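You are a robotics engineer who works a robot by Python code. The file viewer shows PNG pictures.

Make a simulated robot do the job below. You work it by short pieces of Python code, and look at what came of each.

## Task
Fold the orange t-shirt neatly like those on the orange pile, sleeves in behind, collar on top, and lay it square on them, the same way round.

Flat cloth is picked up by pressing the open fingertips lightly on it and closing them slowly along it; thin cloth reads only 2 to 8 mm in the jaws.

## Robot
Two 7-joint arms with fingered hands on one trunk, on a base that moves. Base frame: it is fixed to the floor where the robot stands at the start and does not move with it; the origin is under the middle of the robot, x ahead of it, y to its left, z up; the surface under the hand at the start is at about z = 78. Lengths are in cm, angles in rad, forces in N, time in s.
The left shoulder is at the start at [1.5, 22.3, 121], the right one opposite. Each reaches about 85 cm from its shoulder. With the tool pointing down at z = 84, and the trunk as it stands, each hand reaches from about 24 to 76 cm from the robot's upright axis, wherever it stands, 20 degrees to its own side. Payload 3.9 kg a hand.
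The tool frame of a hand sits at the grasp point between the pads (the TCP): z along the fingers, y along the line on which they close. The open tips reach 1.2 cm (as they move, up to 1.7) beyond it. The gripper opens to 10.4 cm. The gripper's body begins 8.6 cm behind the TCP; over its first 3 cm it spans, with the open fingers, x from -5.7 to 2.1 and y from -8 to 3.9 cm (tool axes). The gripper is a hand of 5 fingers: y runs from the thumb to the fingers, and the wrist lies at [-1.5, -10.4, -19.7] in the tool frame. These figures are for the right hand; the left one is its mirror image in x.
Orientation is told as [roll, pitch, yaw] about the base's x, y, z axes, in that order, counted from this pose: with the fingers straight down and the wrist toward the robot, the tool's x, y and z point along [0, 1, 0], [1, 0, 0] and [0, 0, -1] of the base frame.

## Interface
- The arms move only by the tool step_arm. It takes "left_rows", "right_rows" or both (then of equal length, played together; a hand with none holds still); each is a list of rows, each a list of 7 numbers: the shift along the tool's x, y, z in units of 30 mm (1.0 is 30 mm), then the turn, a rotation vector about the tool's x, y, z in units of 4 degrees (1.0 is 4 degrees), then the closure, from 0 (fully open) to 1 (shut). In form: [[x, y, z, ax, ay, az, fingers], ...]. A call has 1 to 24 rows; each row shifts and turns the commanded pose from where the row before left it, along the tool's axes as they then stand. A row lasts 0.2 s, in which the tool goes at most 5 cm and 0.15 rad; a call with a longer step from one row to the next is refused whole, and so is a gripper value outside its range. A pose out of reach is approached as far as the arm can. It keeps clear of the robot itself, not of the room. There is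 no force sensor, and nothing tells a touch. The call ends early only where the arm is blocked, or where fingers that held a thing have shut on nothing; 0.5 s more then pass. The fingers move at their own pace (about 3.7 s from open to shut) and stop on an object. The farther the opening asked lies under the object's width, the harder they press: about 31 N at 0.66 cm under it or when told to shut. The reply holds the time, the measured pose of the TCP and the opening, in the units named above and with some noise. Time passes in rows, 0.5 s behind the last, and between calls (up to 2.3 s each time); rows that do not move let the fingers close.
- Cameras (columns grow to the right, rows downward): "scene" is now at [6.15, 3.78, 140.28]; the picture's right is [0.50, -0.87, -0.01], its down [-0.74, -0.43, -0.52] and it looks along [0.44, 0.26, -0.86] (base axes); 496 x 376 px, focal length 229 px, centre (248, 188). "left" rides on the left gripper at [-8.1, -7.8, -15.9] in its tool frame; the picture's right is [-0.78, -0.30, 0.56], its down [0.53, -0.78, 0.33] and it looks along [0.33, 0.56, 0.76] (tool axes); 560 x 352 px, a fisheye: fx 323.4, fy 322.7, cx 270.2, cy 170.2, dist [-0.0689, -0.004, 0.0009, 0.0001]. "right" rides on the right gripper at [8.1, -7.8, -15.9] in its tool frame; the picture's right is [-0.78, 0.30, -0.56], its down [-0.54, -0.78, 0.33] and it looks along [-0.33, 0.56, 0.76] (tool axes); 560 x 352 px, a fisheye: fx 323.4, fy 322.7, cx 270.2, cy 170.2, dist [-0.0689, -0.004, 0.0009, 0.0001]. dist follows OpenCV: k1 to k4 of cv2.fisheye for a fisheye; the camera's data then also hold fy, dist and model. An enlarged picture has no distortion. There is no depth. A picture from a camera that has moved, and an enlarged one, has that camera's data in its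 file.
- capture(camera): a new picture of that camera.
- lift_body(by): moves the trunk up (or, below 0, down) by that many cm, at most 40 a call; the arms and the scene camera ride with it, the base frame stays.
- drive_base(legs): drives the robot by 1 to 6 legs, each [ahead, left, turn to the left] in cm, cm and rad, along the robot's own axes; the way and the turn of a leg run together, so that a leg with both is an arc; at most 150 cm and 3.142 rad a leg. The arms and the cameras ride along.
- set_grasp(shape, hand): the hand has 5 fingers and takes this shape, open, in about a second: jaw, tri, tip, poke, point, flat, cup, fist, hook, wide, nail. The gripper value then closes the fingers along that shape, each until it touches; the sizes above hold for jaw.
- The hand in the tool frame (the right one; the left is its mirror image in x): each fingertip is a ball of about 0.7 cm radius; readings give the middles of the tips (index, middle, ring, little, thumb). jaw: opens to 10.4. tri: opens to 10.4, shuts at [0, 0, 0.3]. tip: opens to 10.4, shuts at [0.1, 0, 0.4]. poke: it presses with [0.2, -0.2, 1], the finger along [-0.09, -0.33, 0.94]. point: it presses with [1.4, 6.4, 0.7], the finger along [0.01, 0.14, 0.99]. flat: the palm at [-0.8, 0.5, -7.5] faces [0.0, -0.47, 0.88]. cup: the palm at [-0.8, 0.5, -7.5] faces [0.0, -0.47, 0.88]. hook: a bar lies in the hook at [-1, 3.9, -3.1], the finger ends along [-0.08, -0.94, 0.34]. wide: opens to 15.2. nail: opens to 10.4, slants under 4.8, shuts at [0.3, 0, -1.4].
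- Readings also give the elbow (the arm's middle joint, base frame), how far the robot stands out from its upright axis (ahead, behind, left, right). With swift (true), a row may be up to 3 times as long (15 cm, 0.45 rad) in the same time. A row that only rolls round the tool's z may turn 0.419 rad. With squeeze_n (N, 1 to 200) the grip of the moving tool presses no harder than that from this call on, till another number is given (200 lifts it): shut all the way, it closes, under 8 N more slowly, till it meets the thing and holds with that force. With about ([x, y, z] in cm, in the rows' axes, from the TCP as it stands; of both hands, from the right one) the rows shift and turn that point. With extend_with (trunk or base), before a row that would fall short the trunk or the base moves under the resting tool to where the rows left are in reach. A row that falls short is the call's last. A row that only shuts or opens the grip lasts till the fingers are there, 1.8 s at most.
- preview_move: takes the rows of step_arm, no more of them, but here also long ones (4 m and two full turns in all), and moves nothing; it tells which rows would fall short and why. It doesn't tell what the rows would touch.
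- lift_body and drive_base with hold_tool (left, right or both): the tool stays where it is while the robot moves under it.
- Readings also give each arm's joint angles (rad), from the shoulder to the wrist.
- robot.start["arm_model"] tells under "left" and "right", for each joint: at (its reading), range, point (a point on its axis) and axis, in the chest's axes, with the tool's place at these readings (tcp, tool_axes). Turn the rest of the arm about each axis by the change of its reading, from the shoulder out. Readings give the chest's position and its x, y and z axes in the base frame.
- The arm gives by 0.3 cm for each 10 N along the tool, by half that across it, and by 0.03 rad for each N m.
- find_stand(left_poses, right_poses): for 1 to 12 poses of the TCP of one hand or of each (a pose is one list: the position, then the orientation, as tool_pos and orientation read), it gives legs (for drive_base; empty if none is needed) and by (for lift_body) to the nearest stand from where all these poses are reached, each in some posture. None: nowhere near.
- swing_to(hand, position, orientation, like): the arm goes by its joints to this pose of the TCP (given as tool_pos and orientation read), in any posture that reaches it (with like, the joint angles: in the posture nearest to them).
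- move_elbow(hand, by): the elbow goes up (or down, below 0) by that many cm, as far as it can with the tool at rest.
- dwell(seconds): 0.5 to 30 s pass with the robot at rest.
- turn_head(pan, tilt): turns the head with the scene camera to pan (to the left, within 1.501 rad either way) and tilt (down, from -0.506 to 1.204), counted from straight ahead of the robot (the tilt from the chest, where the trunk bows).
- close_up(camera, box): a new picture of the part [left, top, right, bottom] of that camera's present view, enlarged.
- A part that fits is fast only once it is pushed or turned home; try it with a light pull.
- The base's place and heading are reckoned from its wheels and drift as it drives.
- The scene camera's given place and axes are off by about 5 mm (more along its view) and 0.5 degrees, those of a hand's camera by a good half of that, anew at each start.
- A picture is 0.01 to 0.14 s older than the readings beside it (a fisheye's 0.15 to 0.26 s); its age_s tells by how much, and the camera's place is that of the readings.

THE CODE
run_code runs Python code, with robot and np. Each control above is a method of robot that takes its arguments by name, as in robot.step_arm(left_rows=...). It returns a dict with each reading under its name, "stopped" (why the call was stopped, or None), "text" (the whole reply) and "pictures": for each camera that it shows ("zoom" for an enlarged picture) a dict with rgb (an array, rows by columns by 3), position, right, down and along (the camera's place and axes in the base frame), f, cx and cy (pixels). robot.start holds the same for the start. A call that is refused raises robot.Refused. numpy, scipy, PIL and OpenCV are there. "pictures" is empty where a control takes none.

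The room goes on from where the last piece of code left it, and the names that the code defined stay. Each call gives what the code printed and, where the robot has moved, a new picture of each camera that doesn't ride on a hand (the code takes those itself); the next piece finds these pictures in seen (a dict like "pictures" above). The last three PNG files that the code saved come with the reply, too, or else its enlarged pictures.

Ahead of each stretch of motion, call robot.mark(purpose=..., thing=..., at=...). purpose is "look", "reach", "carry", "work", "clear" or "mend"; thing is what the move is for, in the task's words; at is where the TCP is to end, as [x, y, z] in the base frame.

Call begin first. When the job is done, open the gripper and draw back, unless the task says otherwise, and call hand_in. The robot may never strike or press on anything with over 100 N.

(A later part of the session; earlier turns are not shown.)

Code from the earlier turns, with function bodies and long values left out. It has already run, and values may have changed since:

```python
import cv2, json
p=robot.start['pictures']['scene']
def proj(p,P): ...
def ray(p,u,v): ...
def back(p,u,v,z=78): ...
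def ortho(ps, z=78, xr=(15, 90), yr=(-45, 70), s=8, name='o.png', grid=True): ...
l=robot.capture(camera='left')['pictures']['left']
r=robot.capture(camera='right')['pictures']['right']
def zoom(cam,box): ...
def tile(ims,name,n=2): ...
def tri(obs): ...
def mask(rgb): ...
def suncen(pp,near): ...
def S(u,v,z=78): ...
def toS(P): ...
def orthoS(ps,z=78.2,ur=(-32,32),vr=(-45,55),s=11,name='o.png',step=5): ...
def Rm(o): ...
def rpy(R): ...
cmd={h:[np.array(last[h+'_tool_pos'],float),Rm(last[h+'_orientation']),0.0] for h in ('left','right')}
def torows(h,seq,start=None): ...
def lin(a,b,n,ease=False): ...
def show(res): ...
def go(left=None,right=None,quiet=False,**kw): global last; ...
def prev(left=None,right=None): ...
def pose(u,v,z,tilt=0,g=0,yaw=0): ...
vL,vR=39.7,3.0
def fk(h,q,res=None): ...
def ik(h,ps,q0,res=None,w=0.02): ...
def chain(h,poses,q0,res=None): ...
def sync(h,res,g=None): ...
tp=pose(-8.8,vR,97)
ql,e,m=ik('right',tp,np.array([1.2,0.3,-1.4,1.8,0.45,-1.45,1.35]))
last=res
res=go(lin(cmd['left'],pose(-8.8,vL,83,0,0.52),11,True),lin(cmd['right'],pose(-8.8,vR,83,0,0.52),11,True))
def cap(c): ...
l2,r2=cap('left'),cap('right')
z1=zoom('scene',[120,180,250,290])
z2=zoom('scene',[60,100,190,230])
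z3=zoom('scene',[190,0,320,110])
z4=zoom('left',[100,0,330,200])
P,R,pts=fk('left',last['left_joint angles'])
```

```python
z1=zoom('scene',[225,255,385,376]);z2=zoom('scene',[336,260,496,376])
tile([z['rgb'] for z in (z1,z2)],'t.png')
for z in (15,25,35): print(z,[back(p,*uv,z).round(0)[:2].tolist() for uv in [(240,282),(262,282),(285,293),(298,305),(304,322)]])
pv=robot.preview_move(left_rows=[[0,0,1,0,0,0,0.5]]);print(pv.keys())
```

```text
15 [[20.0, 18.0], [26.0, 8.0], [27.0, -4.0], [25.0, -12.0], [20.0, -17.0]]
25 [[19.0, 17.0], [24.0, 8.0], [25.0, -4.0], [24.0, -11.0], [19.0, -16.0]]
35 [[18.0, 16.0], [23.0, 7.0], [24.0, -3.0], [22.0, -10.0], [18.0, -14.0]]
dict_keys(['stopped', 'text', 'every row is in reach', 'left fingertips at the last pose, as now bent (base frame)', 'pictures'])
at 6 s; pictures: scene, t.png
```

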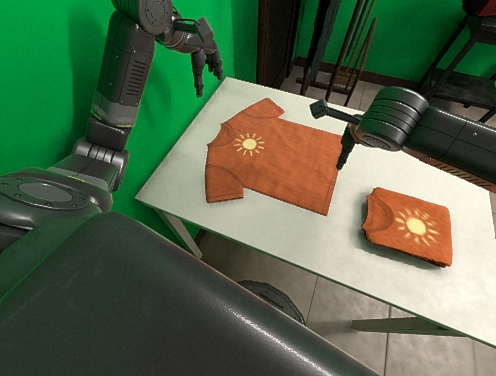

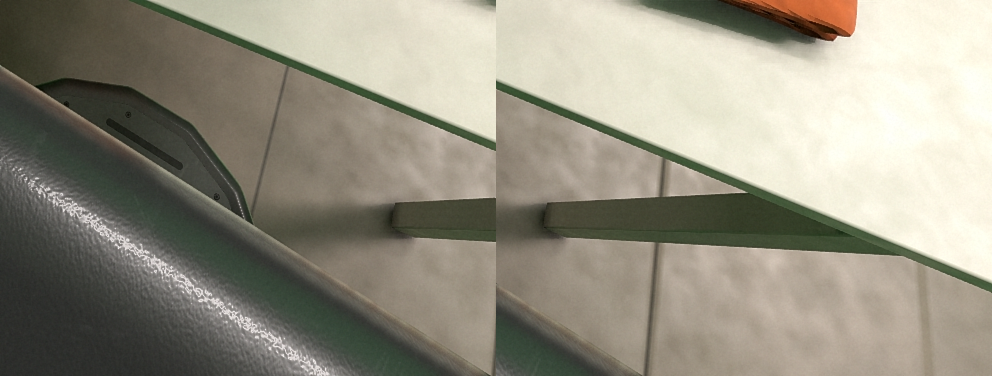

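```python
robot.mark(purpose='mend',thing='stand clear of the wall to reach the orange t-shirt',at=cmd['right'][0].tolist())
res=robot.drive_base(legs=[[0.8,-12,0.134]],hold_tool='right');last=res
for h in cmd: sync(h,res)
print(res['text']);print('elbow',toS(res['left_elbow']))
l2,r2=cap('left'),cap('right');s2=zoom('scene',[150,70,400,260])
o=[orthoS([x],name=None,vr=(-10,55),ur=(-30,30),s=9)[0] for x in (l2,r2,s2)]
tile(o,'o.png')
def outline(pp,z=78.2,eps=6):
    _,O=orthoS([pp],z=z,ur=(-35,35),vr=(-8,55),s=10,name=None)
    cs,_=cv2.findContours(mask(O),cv2.RETR_EXTERNAL,cv2.CHAIN_APPROX_NONE);c=max(cs,key=cv2.contourArea)
    ap=cv2.approxPolyDP(c,eps,True)[:,0]
    return [(round(35-(v+.5)/10,1),round(55-(u+.5)/10,1)) for u,v in ap.tolist()]
for x in (l2,r2,s2): print(outline(x))
```

```text
time_s: 9.3
left_tool_pos: [41.91, 32.6, 103.66]
left_orientation: [-0.005, 0.005, 0.145]
left_width: 8.77
left_shape: jaw
left_fingertips: [[-0.61, 5.1, 0.43], [1.08, 5.13, 0.41], [2.67, 5.12, 0.03], [4.25, 5.12, -1.75], [0.03, -5.23, 0.24]]
left_joint angles: [0.55, 0.745, 0.099, 1.955, 0.775, -1.808, 0.201]
left_elbow: [10.7, 34.0, 101.4]
right_tool_pos: [48.65, 2.05, 96.17]
right_orientation: [0.0, -0.002, 0.138]
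right_width: 8.8
right_shape: jaw
right_fingertips: [[0.66, 5.13, 0.48], [-1.13, 5.14, 0.4], [-2.7, 5.24, -0.01], [-4.34, 5.08, -1.72], [0.04, -5.24, 0.41]]
right_joint angles: [1.45, 0.11, -1.569, 1.614, 0.785, -1.524, 1.522]
right_elbow: [38.6, -31.3, 116.5]
trunk travel left (down, up): [-32.5, 6.7]
robot x, y, heading: [1.44, -11.86, 0.134]
stands out: [56.0, 35.0, 52.0, 29.0]
chest position: [-0.73, -12.47, 121.02]
chest axes: [[0.9904, 0.1368, -0.0188], [-0.1368, 0.9906, -0.0014], [0.0184, 0.0039, 0.9998]]
head pan, tilt: [0.524, 1.012]
elbow [-42.18007219  39.55823568 101.4       ]
[(16.9, 0.0), (16.9, 26.2), (21.2, 25.1), (26.4, 33.5), (25.8, 34.9), (5.4, 45.1), (-0.1, 43.6), (-5.8, 45.0), (-24.2, 35.4), (-25.5, 32.8), (-20.5, 24.8), (-16.8, 25.8), (-16.5, 6.4), (-9.5, -0.2)]
[(5.4, 44.8), (3.0, 43.6), (-2.1, 36.1), (-1.1, 34.2), (-2.5, 35.5), (-3.8, 34.0), (-2.6, 32.8), (-4.1, 33.5), (-10.5, 26.6), (-16.6, 22.0), (-16.5, 0.0), (16.8, 0.1), (16.8, 25.9), (20.8, 24.9), (22.1, 26.4), (14.4, 34.2), (8.1, 43.0)]
[(26.9, 34.5), (20.4, 38.8), (6.2, 45.4), (3.6, 44.2), (-1.0, 44.0), (-5.0, 45.5), (-24.9, 35.2), (-25.8, 34.0), (-20.4, 25.2), (-16.5, 25.9), (-16.5, -0.0), (15.4, -0.1), (15.9, 1.5), (14.6, 2.9), (15.9, 4.0), (0.2, 3.1), (-0.2, 4.4), (17.2, 9.5), (17.4, 25.9), (21.4, 24.9), (22.9, 26.1), (27.1, 33.6)]
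at 9 s; pictures: scene, o.png
```

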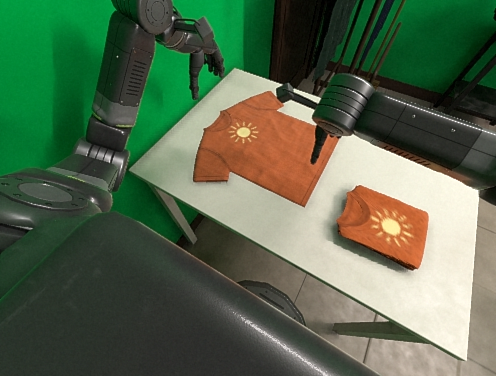

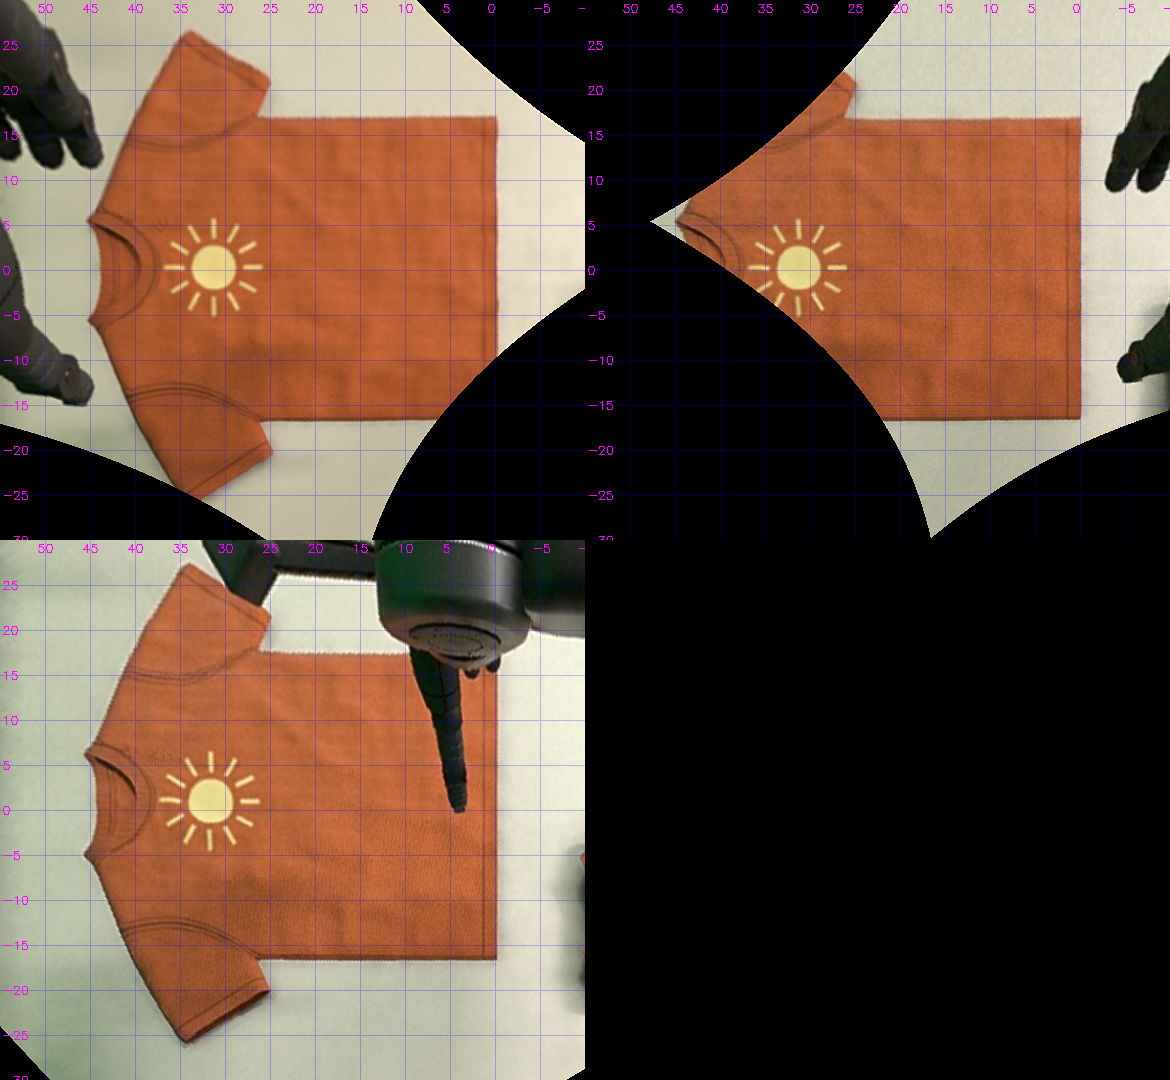

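```python
for h in cmd: cmd[h][2]=0.16
key=[(-8.8,82,0),(-8.8,79.3,0),(-8.8,90,0),(-8.8,102,15),(-11,116,25),(5,96,20),(-4,88,20),(-12,80,20)]
pv=prev([pose(u,vL,z,t) for u,z,t in key],[pose(u,vR,z,t) for u,z,t in key])
if 'every row is in reach' in pv['text']:
    robot.mark(purpose='reach',thing='orange t-shirt, hem and shoulder on the near fold line',at=S(-8.8,vL,79.5).tolist())
    res=go(lin(cmd['left'],pose(-8.8,vL,81.5,0,0.52),14,True),lin(cmd['right'],pose(-8.8,vR,81.5,0,0.52),14,True))
    print(res['left_fingertips'],res['right_fingertips'],toS(res['left_elbow']))
    l3,r3=cap('left'),cap('right');tile([l3['rgb'],r3['rgb']],'h.png')
```

```text
every row is in reach
left fingertips at the last pose, as now bent (base frame): [[45.5, 38.2, 81.5], [45.3, 39.8, 81.5], [44.9, 41.4, 81.9], [44.1, 42.9, 83.5], [35.8, 37.5, 78.1]]
right fingertips at the last pose, as now bent (base frame): [[50.3, 3.1, 81.4], [50.5, 1.4, 81.4], [50.7, -0.2, 81.8], [50.3, -1.9, 83.3], [40.8, 1.2, 77.9]]
left S [-8.85 39.63 81.66] err [-0.04 -0.07  0.16] ori [-0.002, 0.0, 0.136] w 5.12 q [0.215, 0.648, 0.094, 1.555, 0.686, -1.168, -0.094]
right S [-8.83  3.02 81.49] err [-0.04  0.02 -0.01] ori [0.0, -0.002, 0.138] w 5.02 q [1.222, 0.065, -1.738, 1.421, 0.559, -1.3, 1.6]
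t 13.3 stopped None
[[-0.59, 3.27, 0.35], [1.09, 3.31, 0.36], [2.69, 3.3, 0.02], [4.29, 3.47, -1.22], [-0.02, -3.32, 0.3]] [[0.59, 3.17, 0.43], [-1.07, 3.37, 0.4], [-2.66, 3.32, -0.03], [-4.22, 3.5, -1.22], [-0.05, -3.31, 0.35]] [-48.96451908  37.14550271  95.9       ]
at 13 s; pictures: scene, h.png
```

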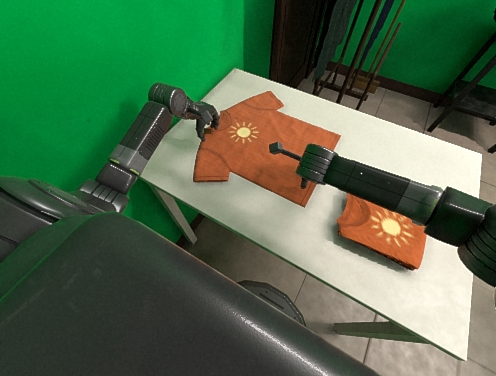

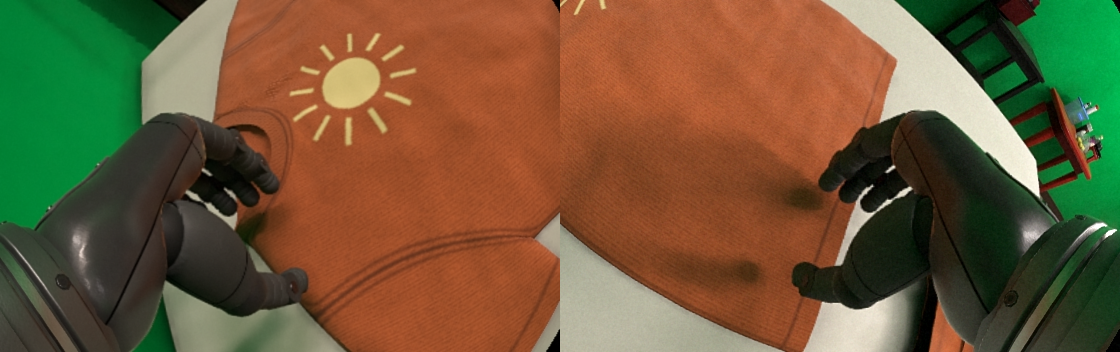

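```python
def suncen2(pp,z=78.2):
    _,O=orthoS([pp],z=z,ur=(-8,8),vr=(23,39),s=20,name=None)
    f=O.astype(float);m=(f[...,1]>0.72*f[...,0])&(f[...,0]>120);m=cv2.morphologyEx(m.astype(np.uint8),cv2.MORPH_OPEN,np.ones((21,21)))
    n,lab,st,ce=cv2.connectedComponentsWithStats(m);k=1+np.argmin(np.linalg.norm(ce[1:]-160,axis=1))
    P=S(8-(ce[k][1]+.5)/20,39-(ce[k][0]+.5)/20,z);return (pp,*proj(pp,P)),toS(P).round(2)
ob=[suncen2(x) for x in (l,r,l2,r2,l3)];print([x[1] for x in ob]);X,e=tri([x[0] for x in ob]);print(toS(X),e)
for x in (l3,r3): print(outline(x))
o=[orthoS([x],name=None,vr=vr,ur=(-22,20),s=14)[0] for x,vr in ((l3,(20,50)),(r3,(-5,25)))]
tile(o,'o.png')
```

```text
[array([ 0.35, 31.21, 78.2 ]), array([ 0.22, 31.16, 78.2 ]), array([ 0.27, 31.22, 78.2 ]), array([ 0.22, 31.24, 78.2 ]), array([ 0.42, 31.05, 78.2 ])]
[ 0.20462996 31.1433962  78.37      ] [0.11, 0.06, 0.05, 0.07, 0.1]
[(24.4, 35.6), (19.6, 38.6), (6.9, 44.0), (1.6, 39.5), (1.0, 39.6), (3.1, 41.8), (-3.9, 39.9), (-4.0, 41.2), (-2.4, 42.0), (-3.9, 41.8), (-4.4, 42.9), (-2.9, 43.9), (-5.0, 44.6), (-5.4, 41.6), (-7.2, 43.5), (-10.1, 42.5), (-10.9, 40.5), (-13.5, 41.1), (-17.4, 39.5), (-23.5, 28.9), (-21.8, 26.1), (-19.4, 25.1), (-17.0, 25.9), (-16.9, 23.6), (-11.5, 18.8), (-5.8, 9.9), (-4.4, 9.0), (-0.1, 16.1), (6.2, 23.2)]
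[(16.9, 0.0), (16.4, 11.5), (5.6, 19.4), (-1.5, 27.4), (-2.4, 26.6), (-2.0, 28.1), (-2.8, 29.2), (-4.4, 28.4), (-3.0, 29.9), (-3.9, 31.1), (-4.9, 30.9), (-11.0, 22.1), (-16.8, 17.2), (-16.2, -0.1), (-12.4, -0.2), (-12.6, 1.4), (-11.0, 2.6), (-9.5, -0.2), (-4.0, -0.4), (-4.5, 1.0), (-3.0, 1.4), (-4.5, 2.0), (-4.4, 3.2), (3.1, 1.5), (5.1, -0.2)]
at 13 s; pictures: o.png
```

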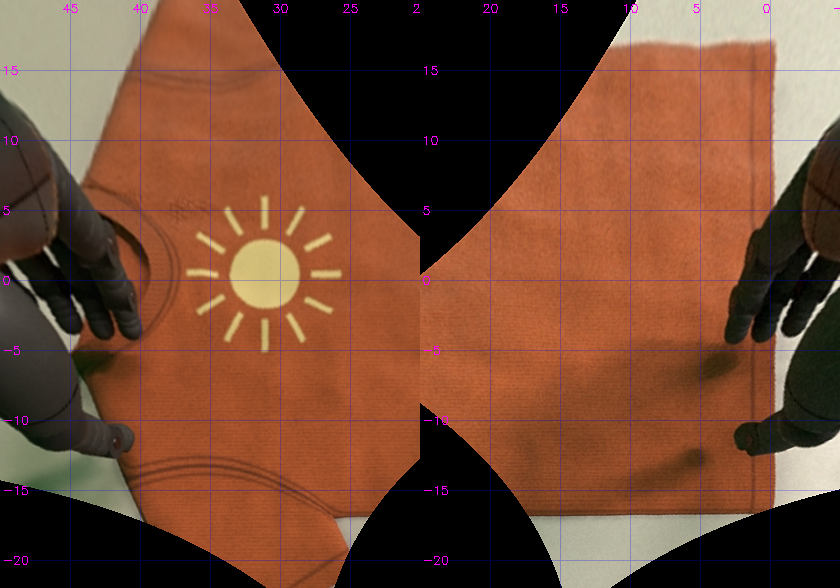

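```python
res=go(lin(cmd['left'],pose(-8.8,vL,78.85,0,0.52),5,True),lin(cmd['right'],pose(-8.8,vR,78.9,0,0.52),5,True))
print(res['left_fingertips'],res['right_fingertips'])
def tipzoom(name='h.png'):
    a_=zoom('left',[190,130,390,330]);b_=zoom('right',[150,130,350,330]);tile([a_['rgb'],b_['rgb']],name);return a_,b_
tipzoom();
```

```text
left S [-8.87 39.58 79.27] err [-0.05 -0.12  0.42] ori [-0.002, -0.005, 0.134] w 5.08 q [0.202, 0.625, 0.082, 1.501, 0.677, -1.101, -0.122]
right S [-8.82  3.04 79.35] err [-0.03  0.04  0.45] ori [0.0, -0.005, 0.138] w 5.02 q [1.18, 0.049, -1.752, 1.368, 0.52, -1.262, 1.606]
t 14.8 stopped None
[[-0.61, 3.16, 0.37], [1.11, 3.28, 0.44], [2.69, 3.3, 0.02], [4.29, 3.47, -1.22], [-0.02, -3.32, 0.3]] [[0.59, 3.17, 0.43], [-1.04, 3.19, 0.44], [-2.66, 3.32, -0.03], [-4.22, 3.5, -1.22], [-0.13, -3.32, 0.37]]
at 15 s; pictures: scene, h.png
```

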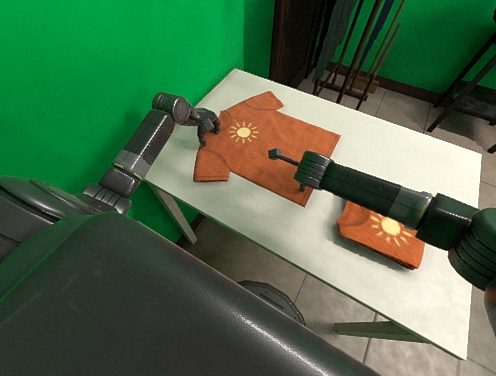

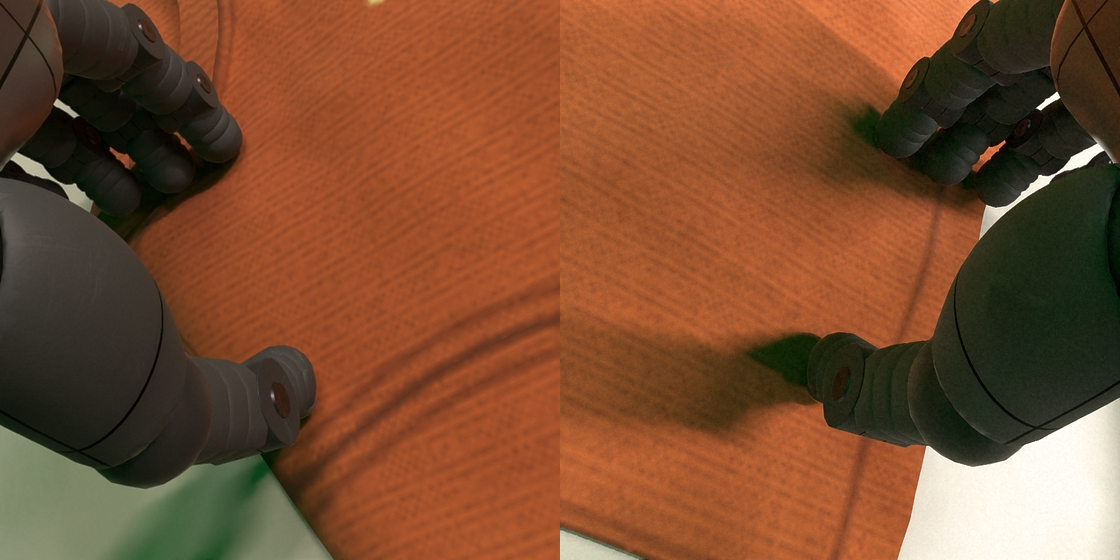

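```python
robot.mark(purpose='work',thing='pinch the orange t-shirt on the near fold line',at=S(-8.8,vL,79.3).tolist())
gs=list(np.linspace(0.52,1,13)[1:])+[1,1]
res=go([pose(-8.8,vL,78.95,0,g) for g in gs],[pose(-8.8,vR,79.1,0,g) for g in gs])
print(res['left_fingertips'],res['right_fingertips'])
tipzoom();l4,r4=cap('left'),cap('right');tile([l4['rgb'],r4['rgb']],'h2.png')
```

```text
left S [-8.94 39.68 79.31] err [-0.14 -0.04  0.36] ori [-0.002, -0.002, 0.136] w 0.47 q [0.202, 0.627, 0.084, 1.504, 0.677, -1.105, -0.12]
right S [-8.92  3.07 79.38] err [-0.13  0.06  0.28] ori [0.0, -0.005, 0.138] w 0.47 q [1.18, 0.051, -1.752, 1.374, 0.518, -1.264, 1.607]
t 19.2 stopped None
[[-0.83, 1.32, 0.38], [1.19, 0.85, 0.43], [2.67, 0.44, -0.04], [4.34, 0.73, -1.17], [-0.41, 0.15, -0.21]] [[0.92, 1.1, 0.41], [-1.23, 1.2, 0.34], [-2.75, 0.64, 0.04], [-4.26, 0.7, -1.21], [-0.06, 0.41, -0.22]]
at 19 s; pictures: scene, h.png, h2.png
```

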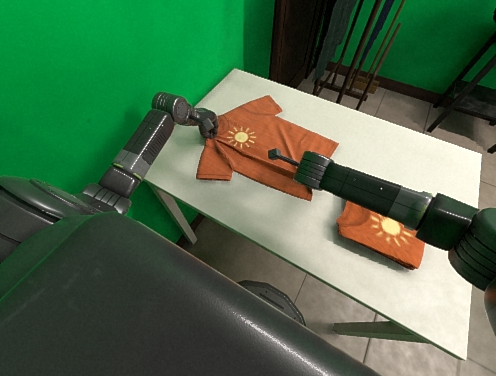

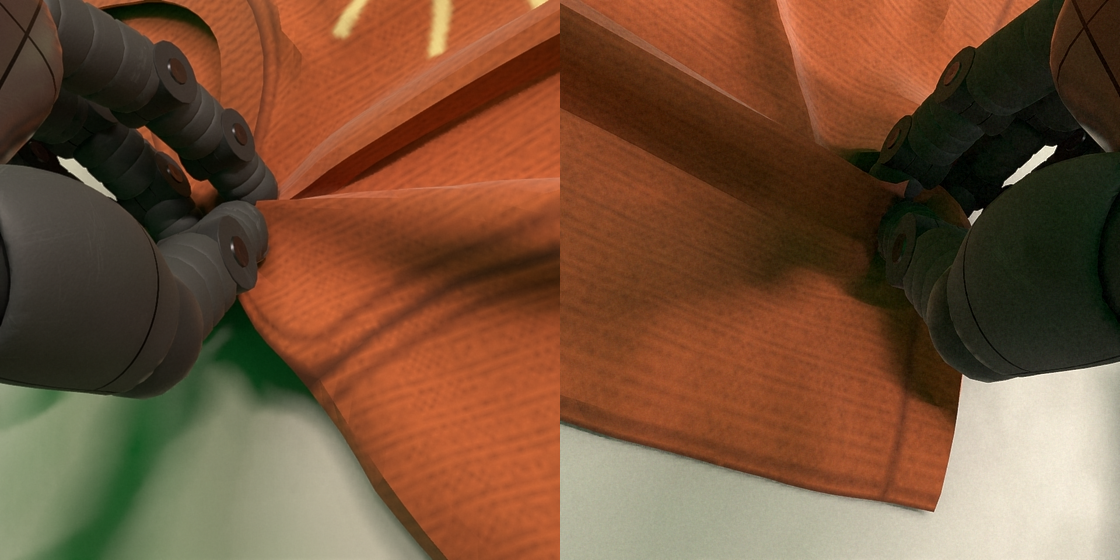

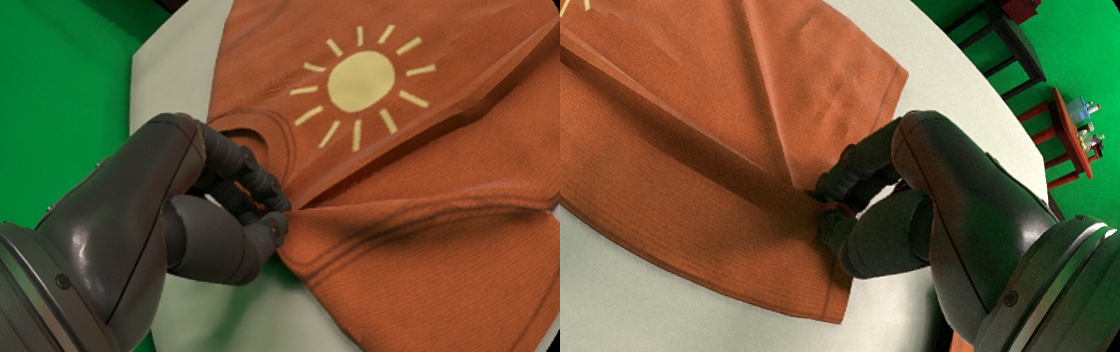

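```python
s2=zoom('scene',[170,80,360,220])
for x in (l4,r4,s2): print(outline(x))
o=[orthoS([x],name=None,vr=(-10,55),ur=(-30,30),s=9)[0] for x in (l4,r4,s2)]
tile(o,'o.png')
def spline(keys,n,v,g=1,ease=True):
    # keys: rows of (u,z,tilt), resampled evenly by arc length
    from scipy.interpolate import PchipInterpolator as PI
    K=np.array(keys,float);d=np.r_[0,np.cumsum(np.linalg.norm(np.diff(K[:,:2],axis=0),axis=1))];f=PI(d/d[-1],K)
    t=np.arange(1,n+1)/n
    if ease: t=0.5*t+0.5*t*t*(3-2*t)
    return [pose(k[0],v,k[1],k[2],g) for k in f(t)]
robot.mark(purpose='work',thing='lift the orange t-shirt to fold its sleeves in behind',at=S(-10,vL,116).tolist())
k=[(-8.8,79.05,0),(-8.8,88,3),(-8,99,12)]
res=go(spline(k,14,vL),spline(k,14,vR));print(toS(res['left_elbow']))
l5,r5=cap('left'),cap('right');s5=zoom('scene',[150,30,390,220]);tile([l5['rgb'],r5['rgb'],s5['rgb']],'h2.png')
```

```text
[(20.6, 35.5), (13.6, 39.5), (4.1, 43.2), (-1.1, 38.6), (-1.8, 38.9), (0.6, 41.4), (-4.9, 38.9), (-7.5, 38.5), (-10.0, 40.5), (-17.6, 37.6), (-22.9, 28.9), (-21.8, 26.9), (-16.4, 24.9), (-5.9, 11.6), (-1.8, 18.5), (3.8, 24.4)]
[(12.8, -0.8), (13.1, 11.5), (3.1, 18.5), (-4.0, 26.9), (-5.0, 26.1), (-4.5, 27.6), (-5.1, 28.8), (-6.9, 27.8), (-11.5, 21.4), (-16.0, 17.1), (-13.9, -0.8), (-11.6, -0.8), (-10.1, 2.5), (-9.2, 9.2), (-8.0, 8.6), (-6.5, 4.4), (-1.6, 3.1), (4.1, -0.2)]
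[(24.2, 33.5), (17.9, 37.9), (3.6, 44.9), (-4.4, 39.8), (-6.5, 39.1), (-6.8, 40.0), (-8.1, 40.1), (-8.2, 41.5), (-23.9, 34.8), (-24.5, 34.1), (-19.6, 24.4), (-15.9, 25.1), (-15.4, 10.6), (-13.8, -1.0), (-10.0, 0.0), (-11.1, -0.5), (-11.2, 0.9), (-9.6, 2.4), (-9.1, 9.5), (-8.2, 9.0), (-8.9, 10.9), (-8.0, 11.2), (-7.5, 7.5), (-3.8, 7.8), (-3.9, 14.6), (-5.4, 16.1), (-5.5, 17.8), (-2.8, 19.5), (0.2, 17.2), (0.0, 16.0), (-1.6, 14.8), (-1.6, 8.0), (4.6, 7.9), (5.4, -0.4), (13.1, -0.9), (14.6, 25.1), (19.1, 24.4)]
left S [-8.04 39.56 99.21] err [-0.02 -0.14  0.21] ori [-0.002, -0.206, 0.134] w 0.03 q [0.312, 0.763, 0.232, 1.847, 0.787, -1.37, 0.024]
right S [-7.99  3.   98.99] err [ 0.01 -0.   -0.01] ori [0.0, -0.204, 0.134] w 0.28 q [1.477, 0.112, -1.602, 1.714, 0.604, -1.578, 1.618]
t 22.8 stopped None
[-47.33318482  40.25496385  99.3       ]
at 23 s; pictures: scene, o.png, h2.png
```

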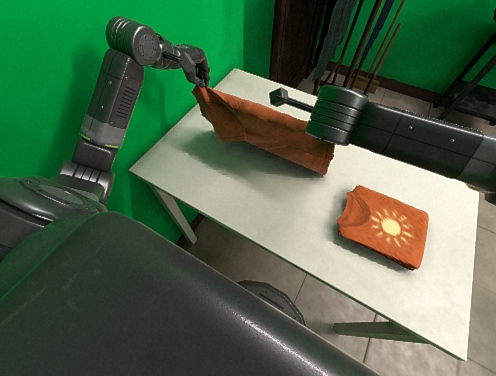

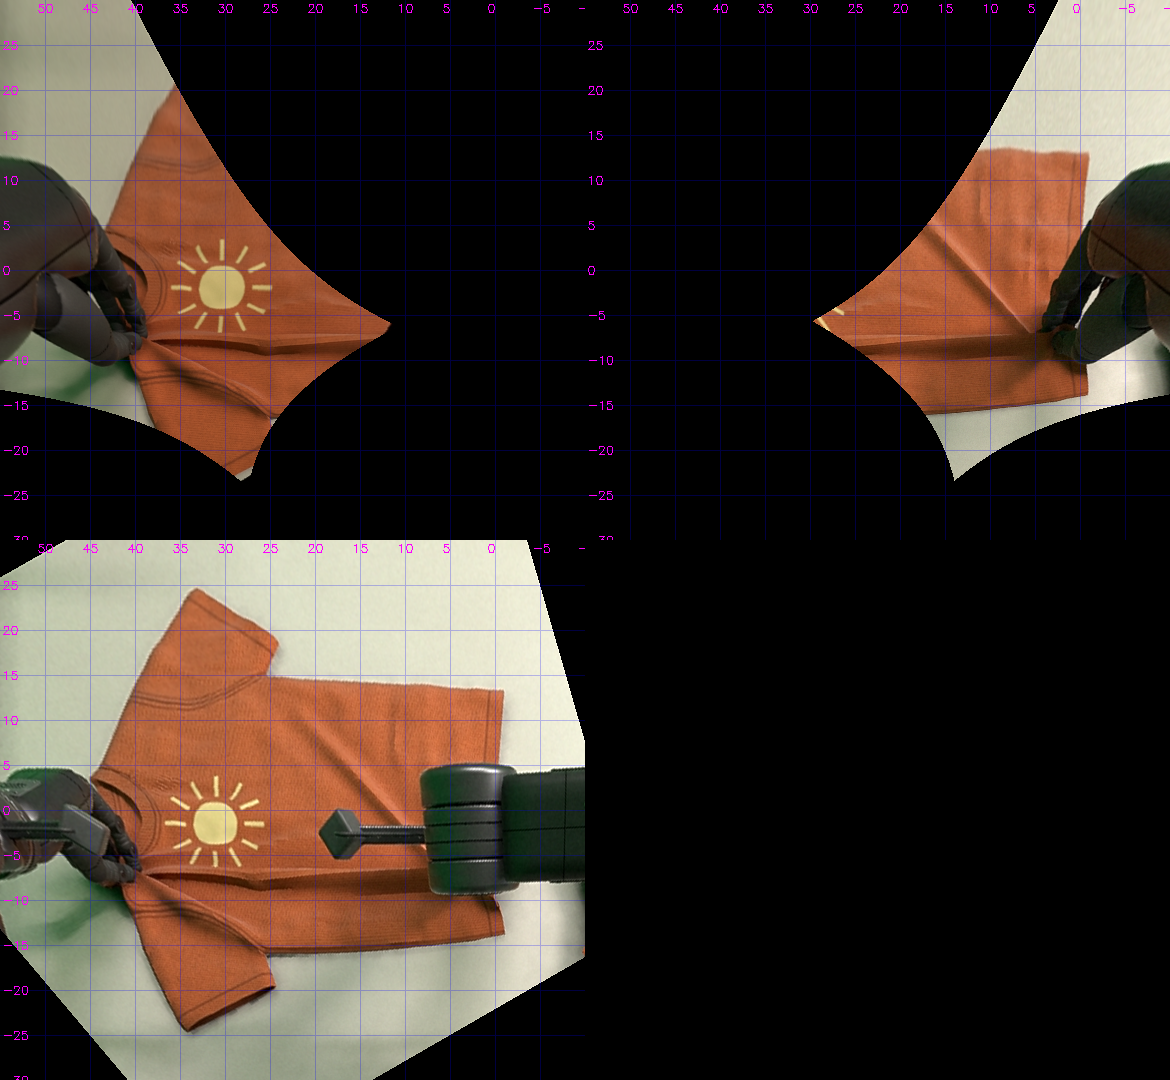

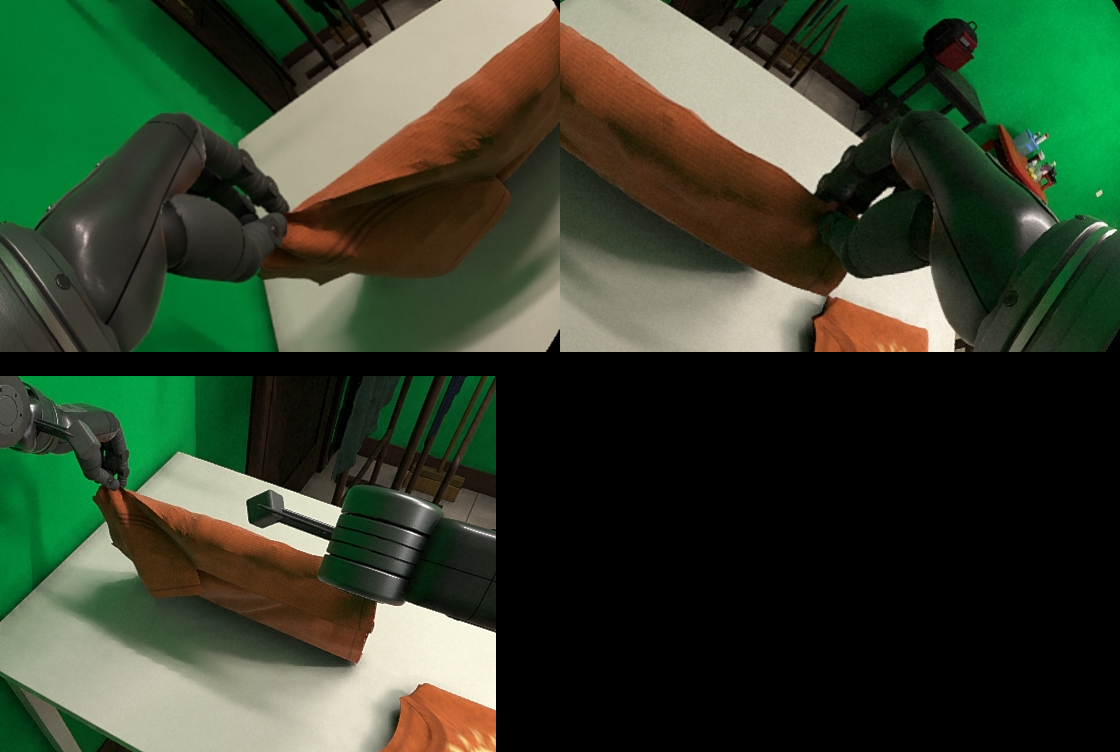

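```python
z1=zoom('scene',[295,125,355,185]);z2=zoom('scene',[180,70,260,150]);z3=zoom('left',[230,170,370,310]);z4=zoom('right',[190,170,330,310])
tile([z['rgb'] for z in (z1,z2,z3,z4)],'t.png');print(last['left_fingertips'],last['right_fingertips'])
```

```text
[[-0.55, 1.42, 0.53], [1.23, 0.71, 0.39], [2.73, 0.18, -0.01], [4.21, 0.39, -1.27], [-0.27, 0.24, -0.13]] [[0.72, 1.12, 0.43], [-1.32, 1.22, 0.47], [-2.77, 0.4, 0.03], [-4.29, 0.6, -1.16], [-0.21, 0.42, -0.15]]
at 24 s; pictures: t.png
```

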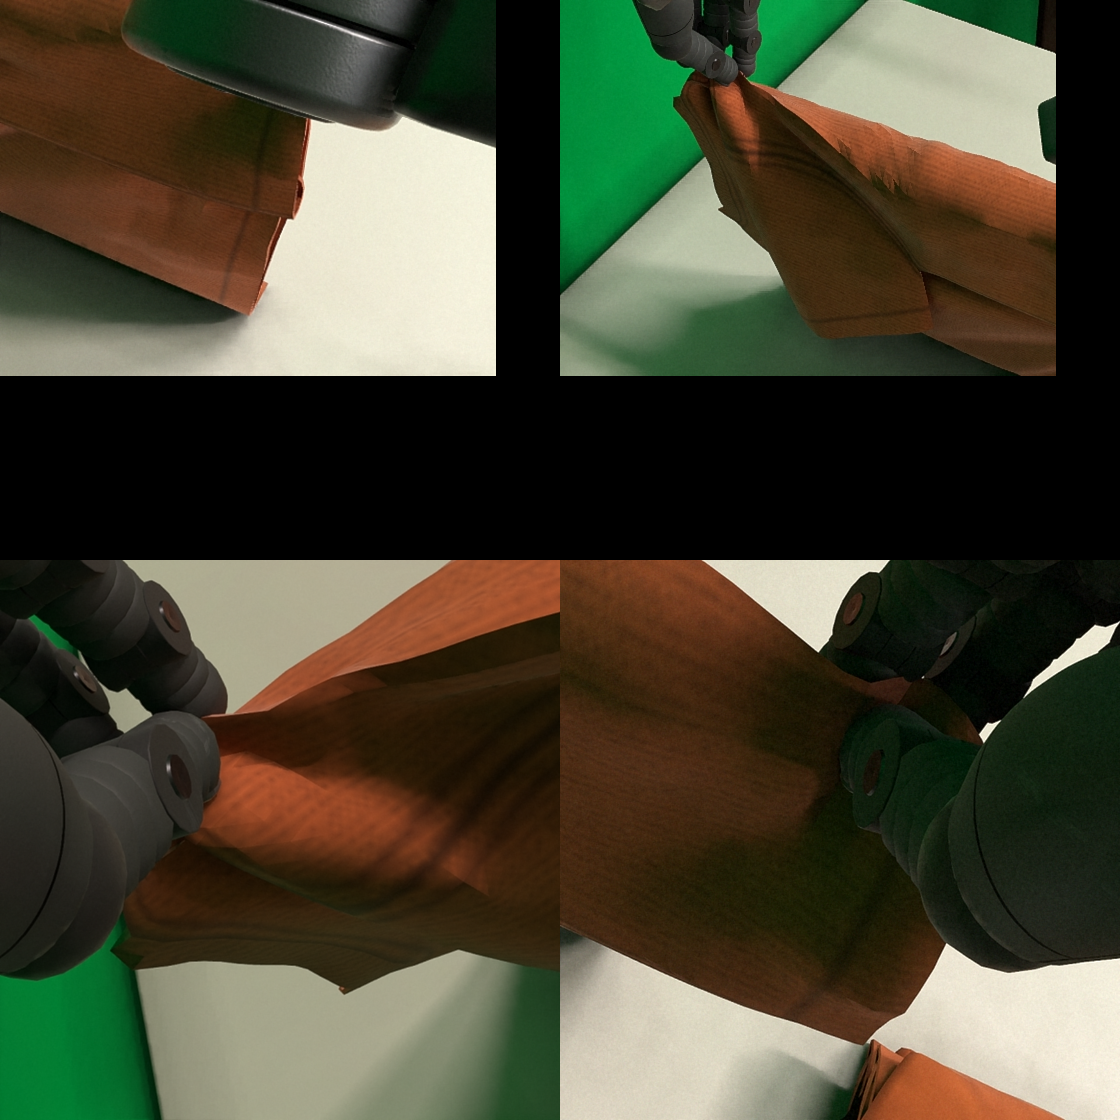

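```python
key=[(-11,107,20),(-17,113.5,25),(-8,104,20),(0,96,15),(-8,88,20),(-16,80,20)]
pv=prev([pose(u,vL,z,t,1) for u,z,t in key],[pose(u,vR,z,t,1) for u,z,t in key])
if 'every row is in reach' in pv['text']:
    k=[(-8,99,12),(-11.5,107.5,19),(-17,113.5,25)]
    res=go(spline(k,12,vL),spline(k,12,vR));print(toS(res['left_elbow']))
    l5,r5=cap('left'),cap('right');s5=zoom('scene',[110,30,350,220]);tile([l5['rgb'],r5['rgb'],s5['rgb']],'h2.png')
```

```text
every row is in reach
left fingertips at the last pose, as now bent (base frame): [[38.1, 37.2, 80.1], [37.2, 38.9, 80.0], [36.4, 40.3, 80.2], [36.0, 41.7, 81.4], [36.7, 37.4, 80.3]]
right fingertips at the last pose, as now bent (base frame): [[42.6, 2.1, 80.0], [42.9, 0.3, 79.9], [42.2, -1.3, 80.1], [42.2, -3.0, 81.3], [41.8, 1.1, 80.3]]
left S [-17.12  39.62 113.66] err [-0.1  -0.09  0.16] ori [0.0, -0.433, 0.134] w 0.03 q [0.25, 0.836, 0.653, 2.199, 1.009, -1.59, 0.105]
right S [-17.08   3.06 113.5 ] err [-0.09  0.04  0.  ] ori [0.0, -0.429, 0.138] w 0.25 q [1.902, 0.052, -1.593, 2.056, 0.85, -1.848, 1.909]
t 26.8 stopped None
[-49.56946769  42.37369907 100.9       ]
at 27 s; pictures: scene, h2.png
```

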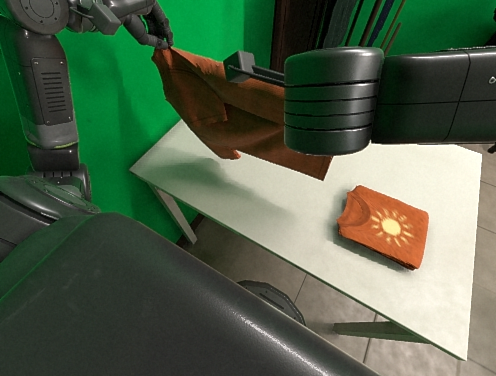

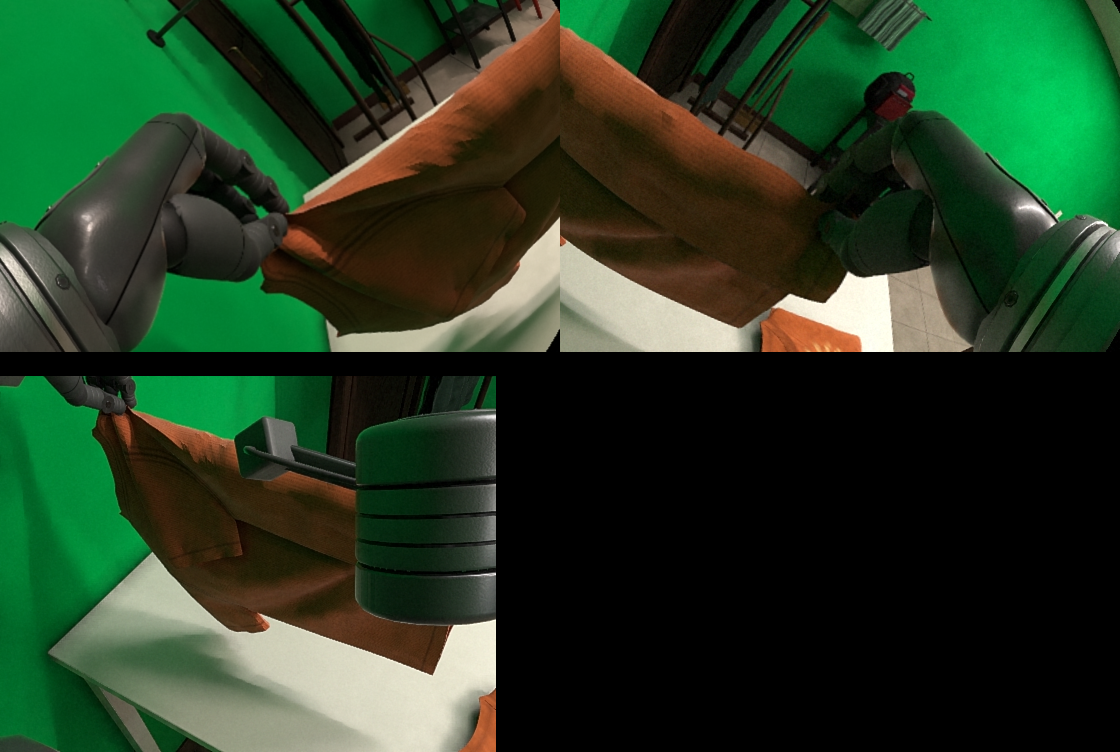

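```python
z1=zoom('scene',[185,110,265,175]);z2=zoom('scene',[280,140,345,195]);z3=zoom('left',[420,220,540,340]);z4=zoom('right',[0,200,230,345])
tile([z['rgb'] for z in (z1,z2,z3,z4)],'t.png')
print('hem corner',toS(tri([(s5,433,674-376),(r5,740-560,327)])[0]),tri([(s5,433,674-376),(r5,740-560,327)])[1])
print('near armpit',toS(tri([(s5,237,519-376),(l5,503,184)])[0]))
print('near sleeve low',toS(tri([(s5,243,555-376),(l5,526,217)])[0]))
print('collar far',toS(tri([(s5,121,515-376),(l5,338,334)])[0]),'collar near',toS(tri([(s5,93,432-376),(l5,261,289)])[0]))
print('far sleeve inner',tri([(s5,268,626-376),(l5,519,265),(r5,5,243)]),toS(tri([(s5,268,626-376),(l5,519,265),(r5,5,243)])[0]))
```

```text
hem corner [-14.60573152  -1.59743752  91.33      ] [0.04, 0.04]
near armpit [-17.173231    25.23854665 106.09      ]
near sleeve low [-18.55588175  24.04302295 102.31      ]
collar far [-18.91670872  42.71977331 101.31      ] collar near [-19.2893142   42.05369137 112.34      ]
far sleeve inner (array([39.63, 21.32, 85.84]), [0.43, 0.52, 0.31]) [-15.20987305  23.11634837  85.84      ]
at 28 s; pictures: t.png
```

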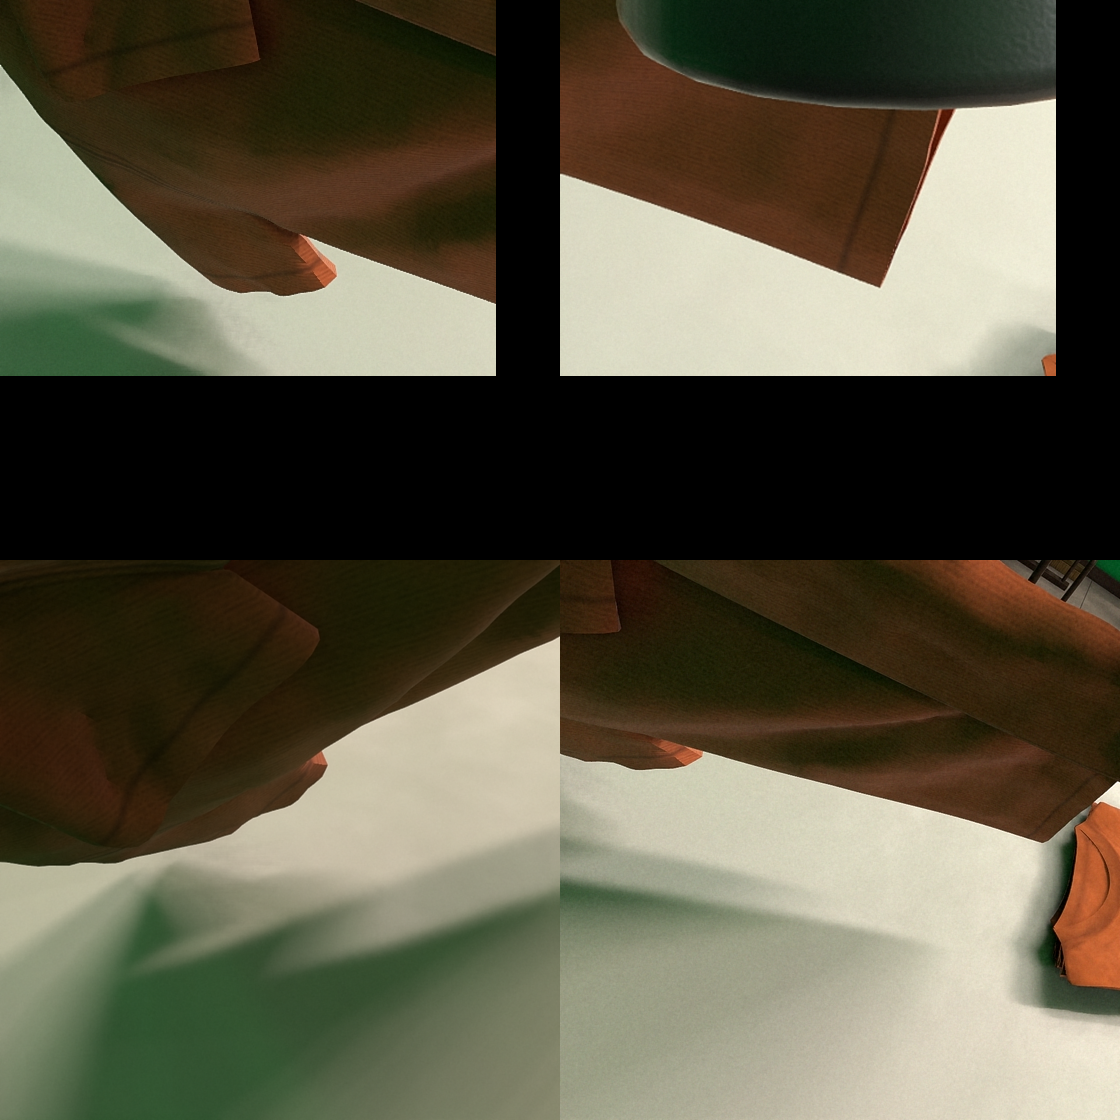

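```python
robot.mark(purpose='work',thing='lay the far sleeve of the orange t-shirt down behind the body',at=S(2,vL,94.3).tolist())
res=go(spline([(-17,113.5,25),(-14,110,24),(-7,103.2,20)],13,vL),spline([(-17,113.5,25),(-14,109.6,24),(-7,102,20)],13,vR));print(toS(res['left_elbow']))
def looks(box=[150,50,370,220],name='h2.png'):
    l_,r_=cap('left'),cap('right');s_=zoom('scene',box);s_b=zoom('scene',[185,100,285,180]);tile([l_['rgb'],r_['rgb'],s_['rgb'],s_b['rgb']],name);return l_,r_,s_,s_b
l6,r6,s6,s6b=looks()
```

```text
left S [ -7.01  39.63 103.38] err [-0.   -0.07  0.18] ori [0.002, -0.353, 0.129] w 0.03 q [0.33, 0.738, 0.298, 1.895, 0.789, -1.319, 0.002]
right S [ -6.96   3.04 102.  ] err [0.04 0.04 0.  ] ori [0.0, -0.351, 0.138] w 0.25 q [1.719, 0.082, -1.826, 1.761, 0.658, -1.494, 1.838]
t 31.1 stopped None
[-46.90602618  39.68256932  98.9       ]
at 31 s; pictures: scene, h2.png
```

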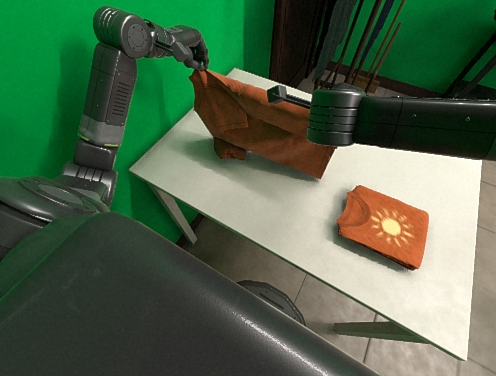

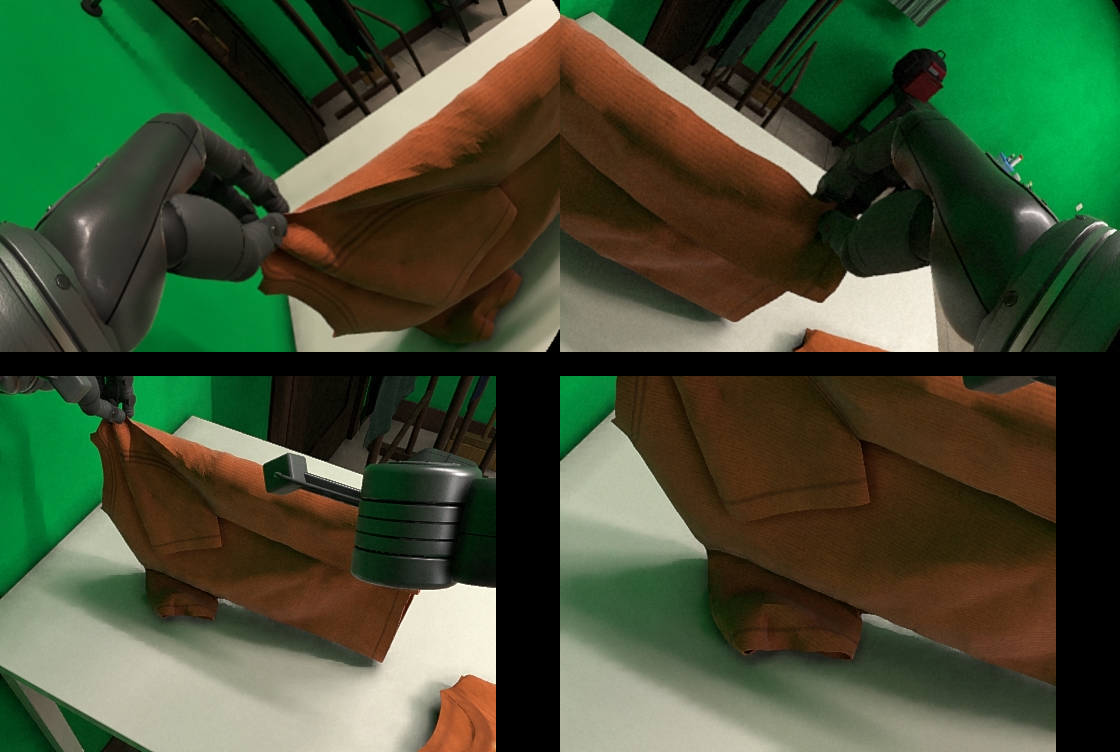

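```python
z1=zoom('scene',[205,130,260,172]);z3=zoom('left',[410,250,530,352]);z4=zoom('right',[0,190,120,300])
tile([z['rgb'] for z in (z1,z3,z4)],'t.png')
orthoS([z1],z=78.6,ur=(-20,2),vr=(15,42),s=25,name='o.png',step=2);
```

```text
at 31 s; pictures: t.png, o.png
```

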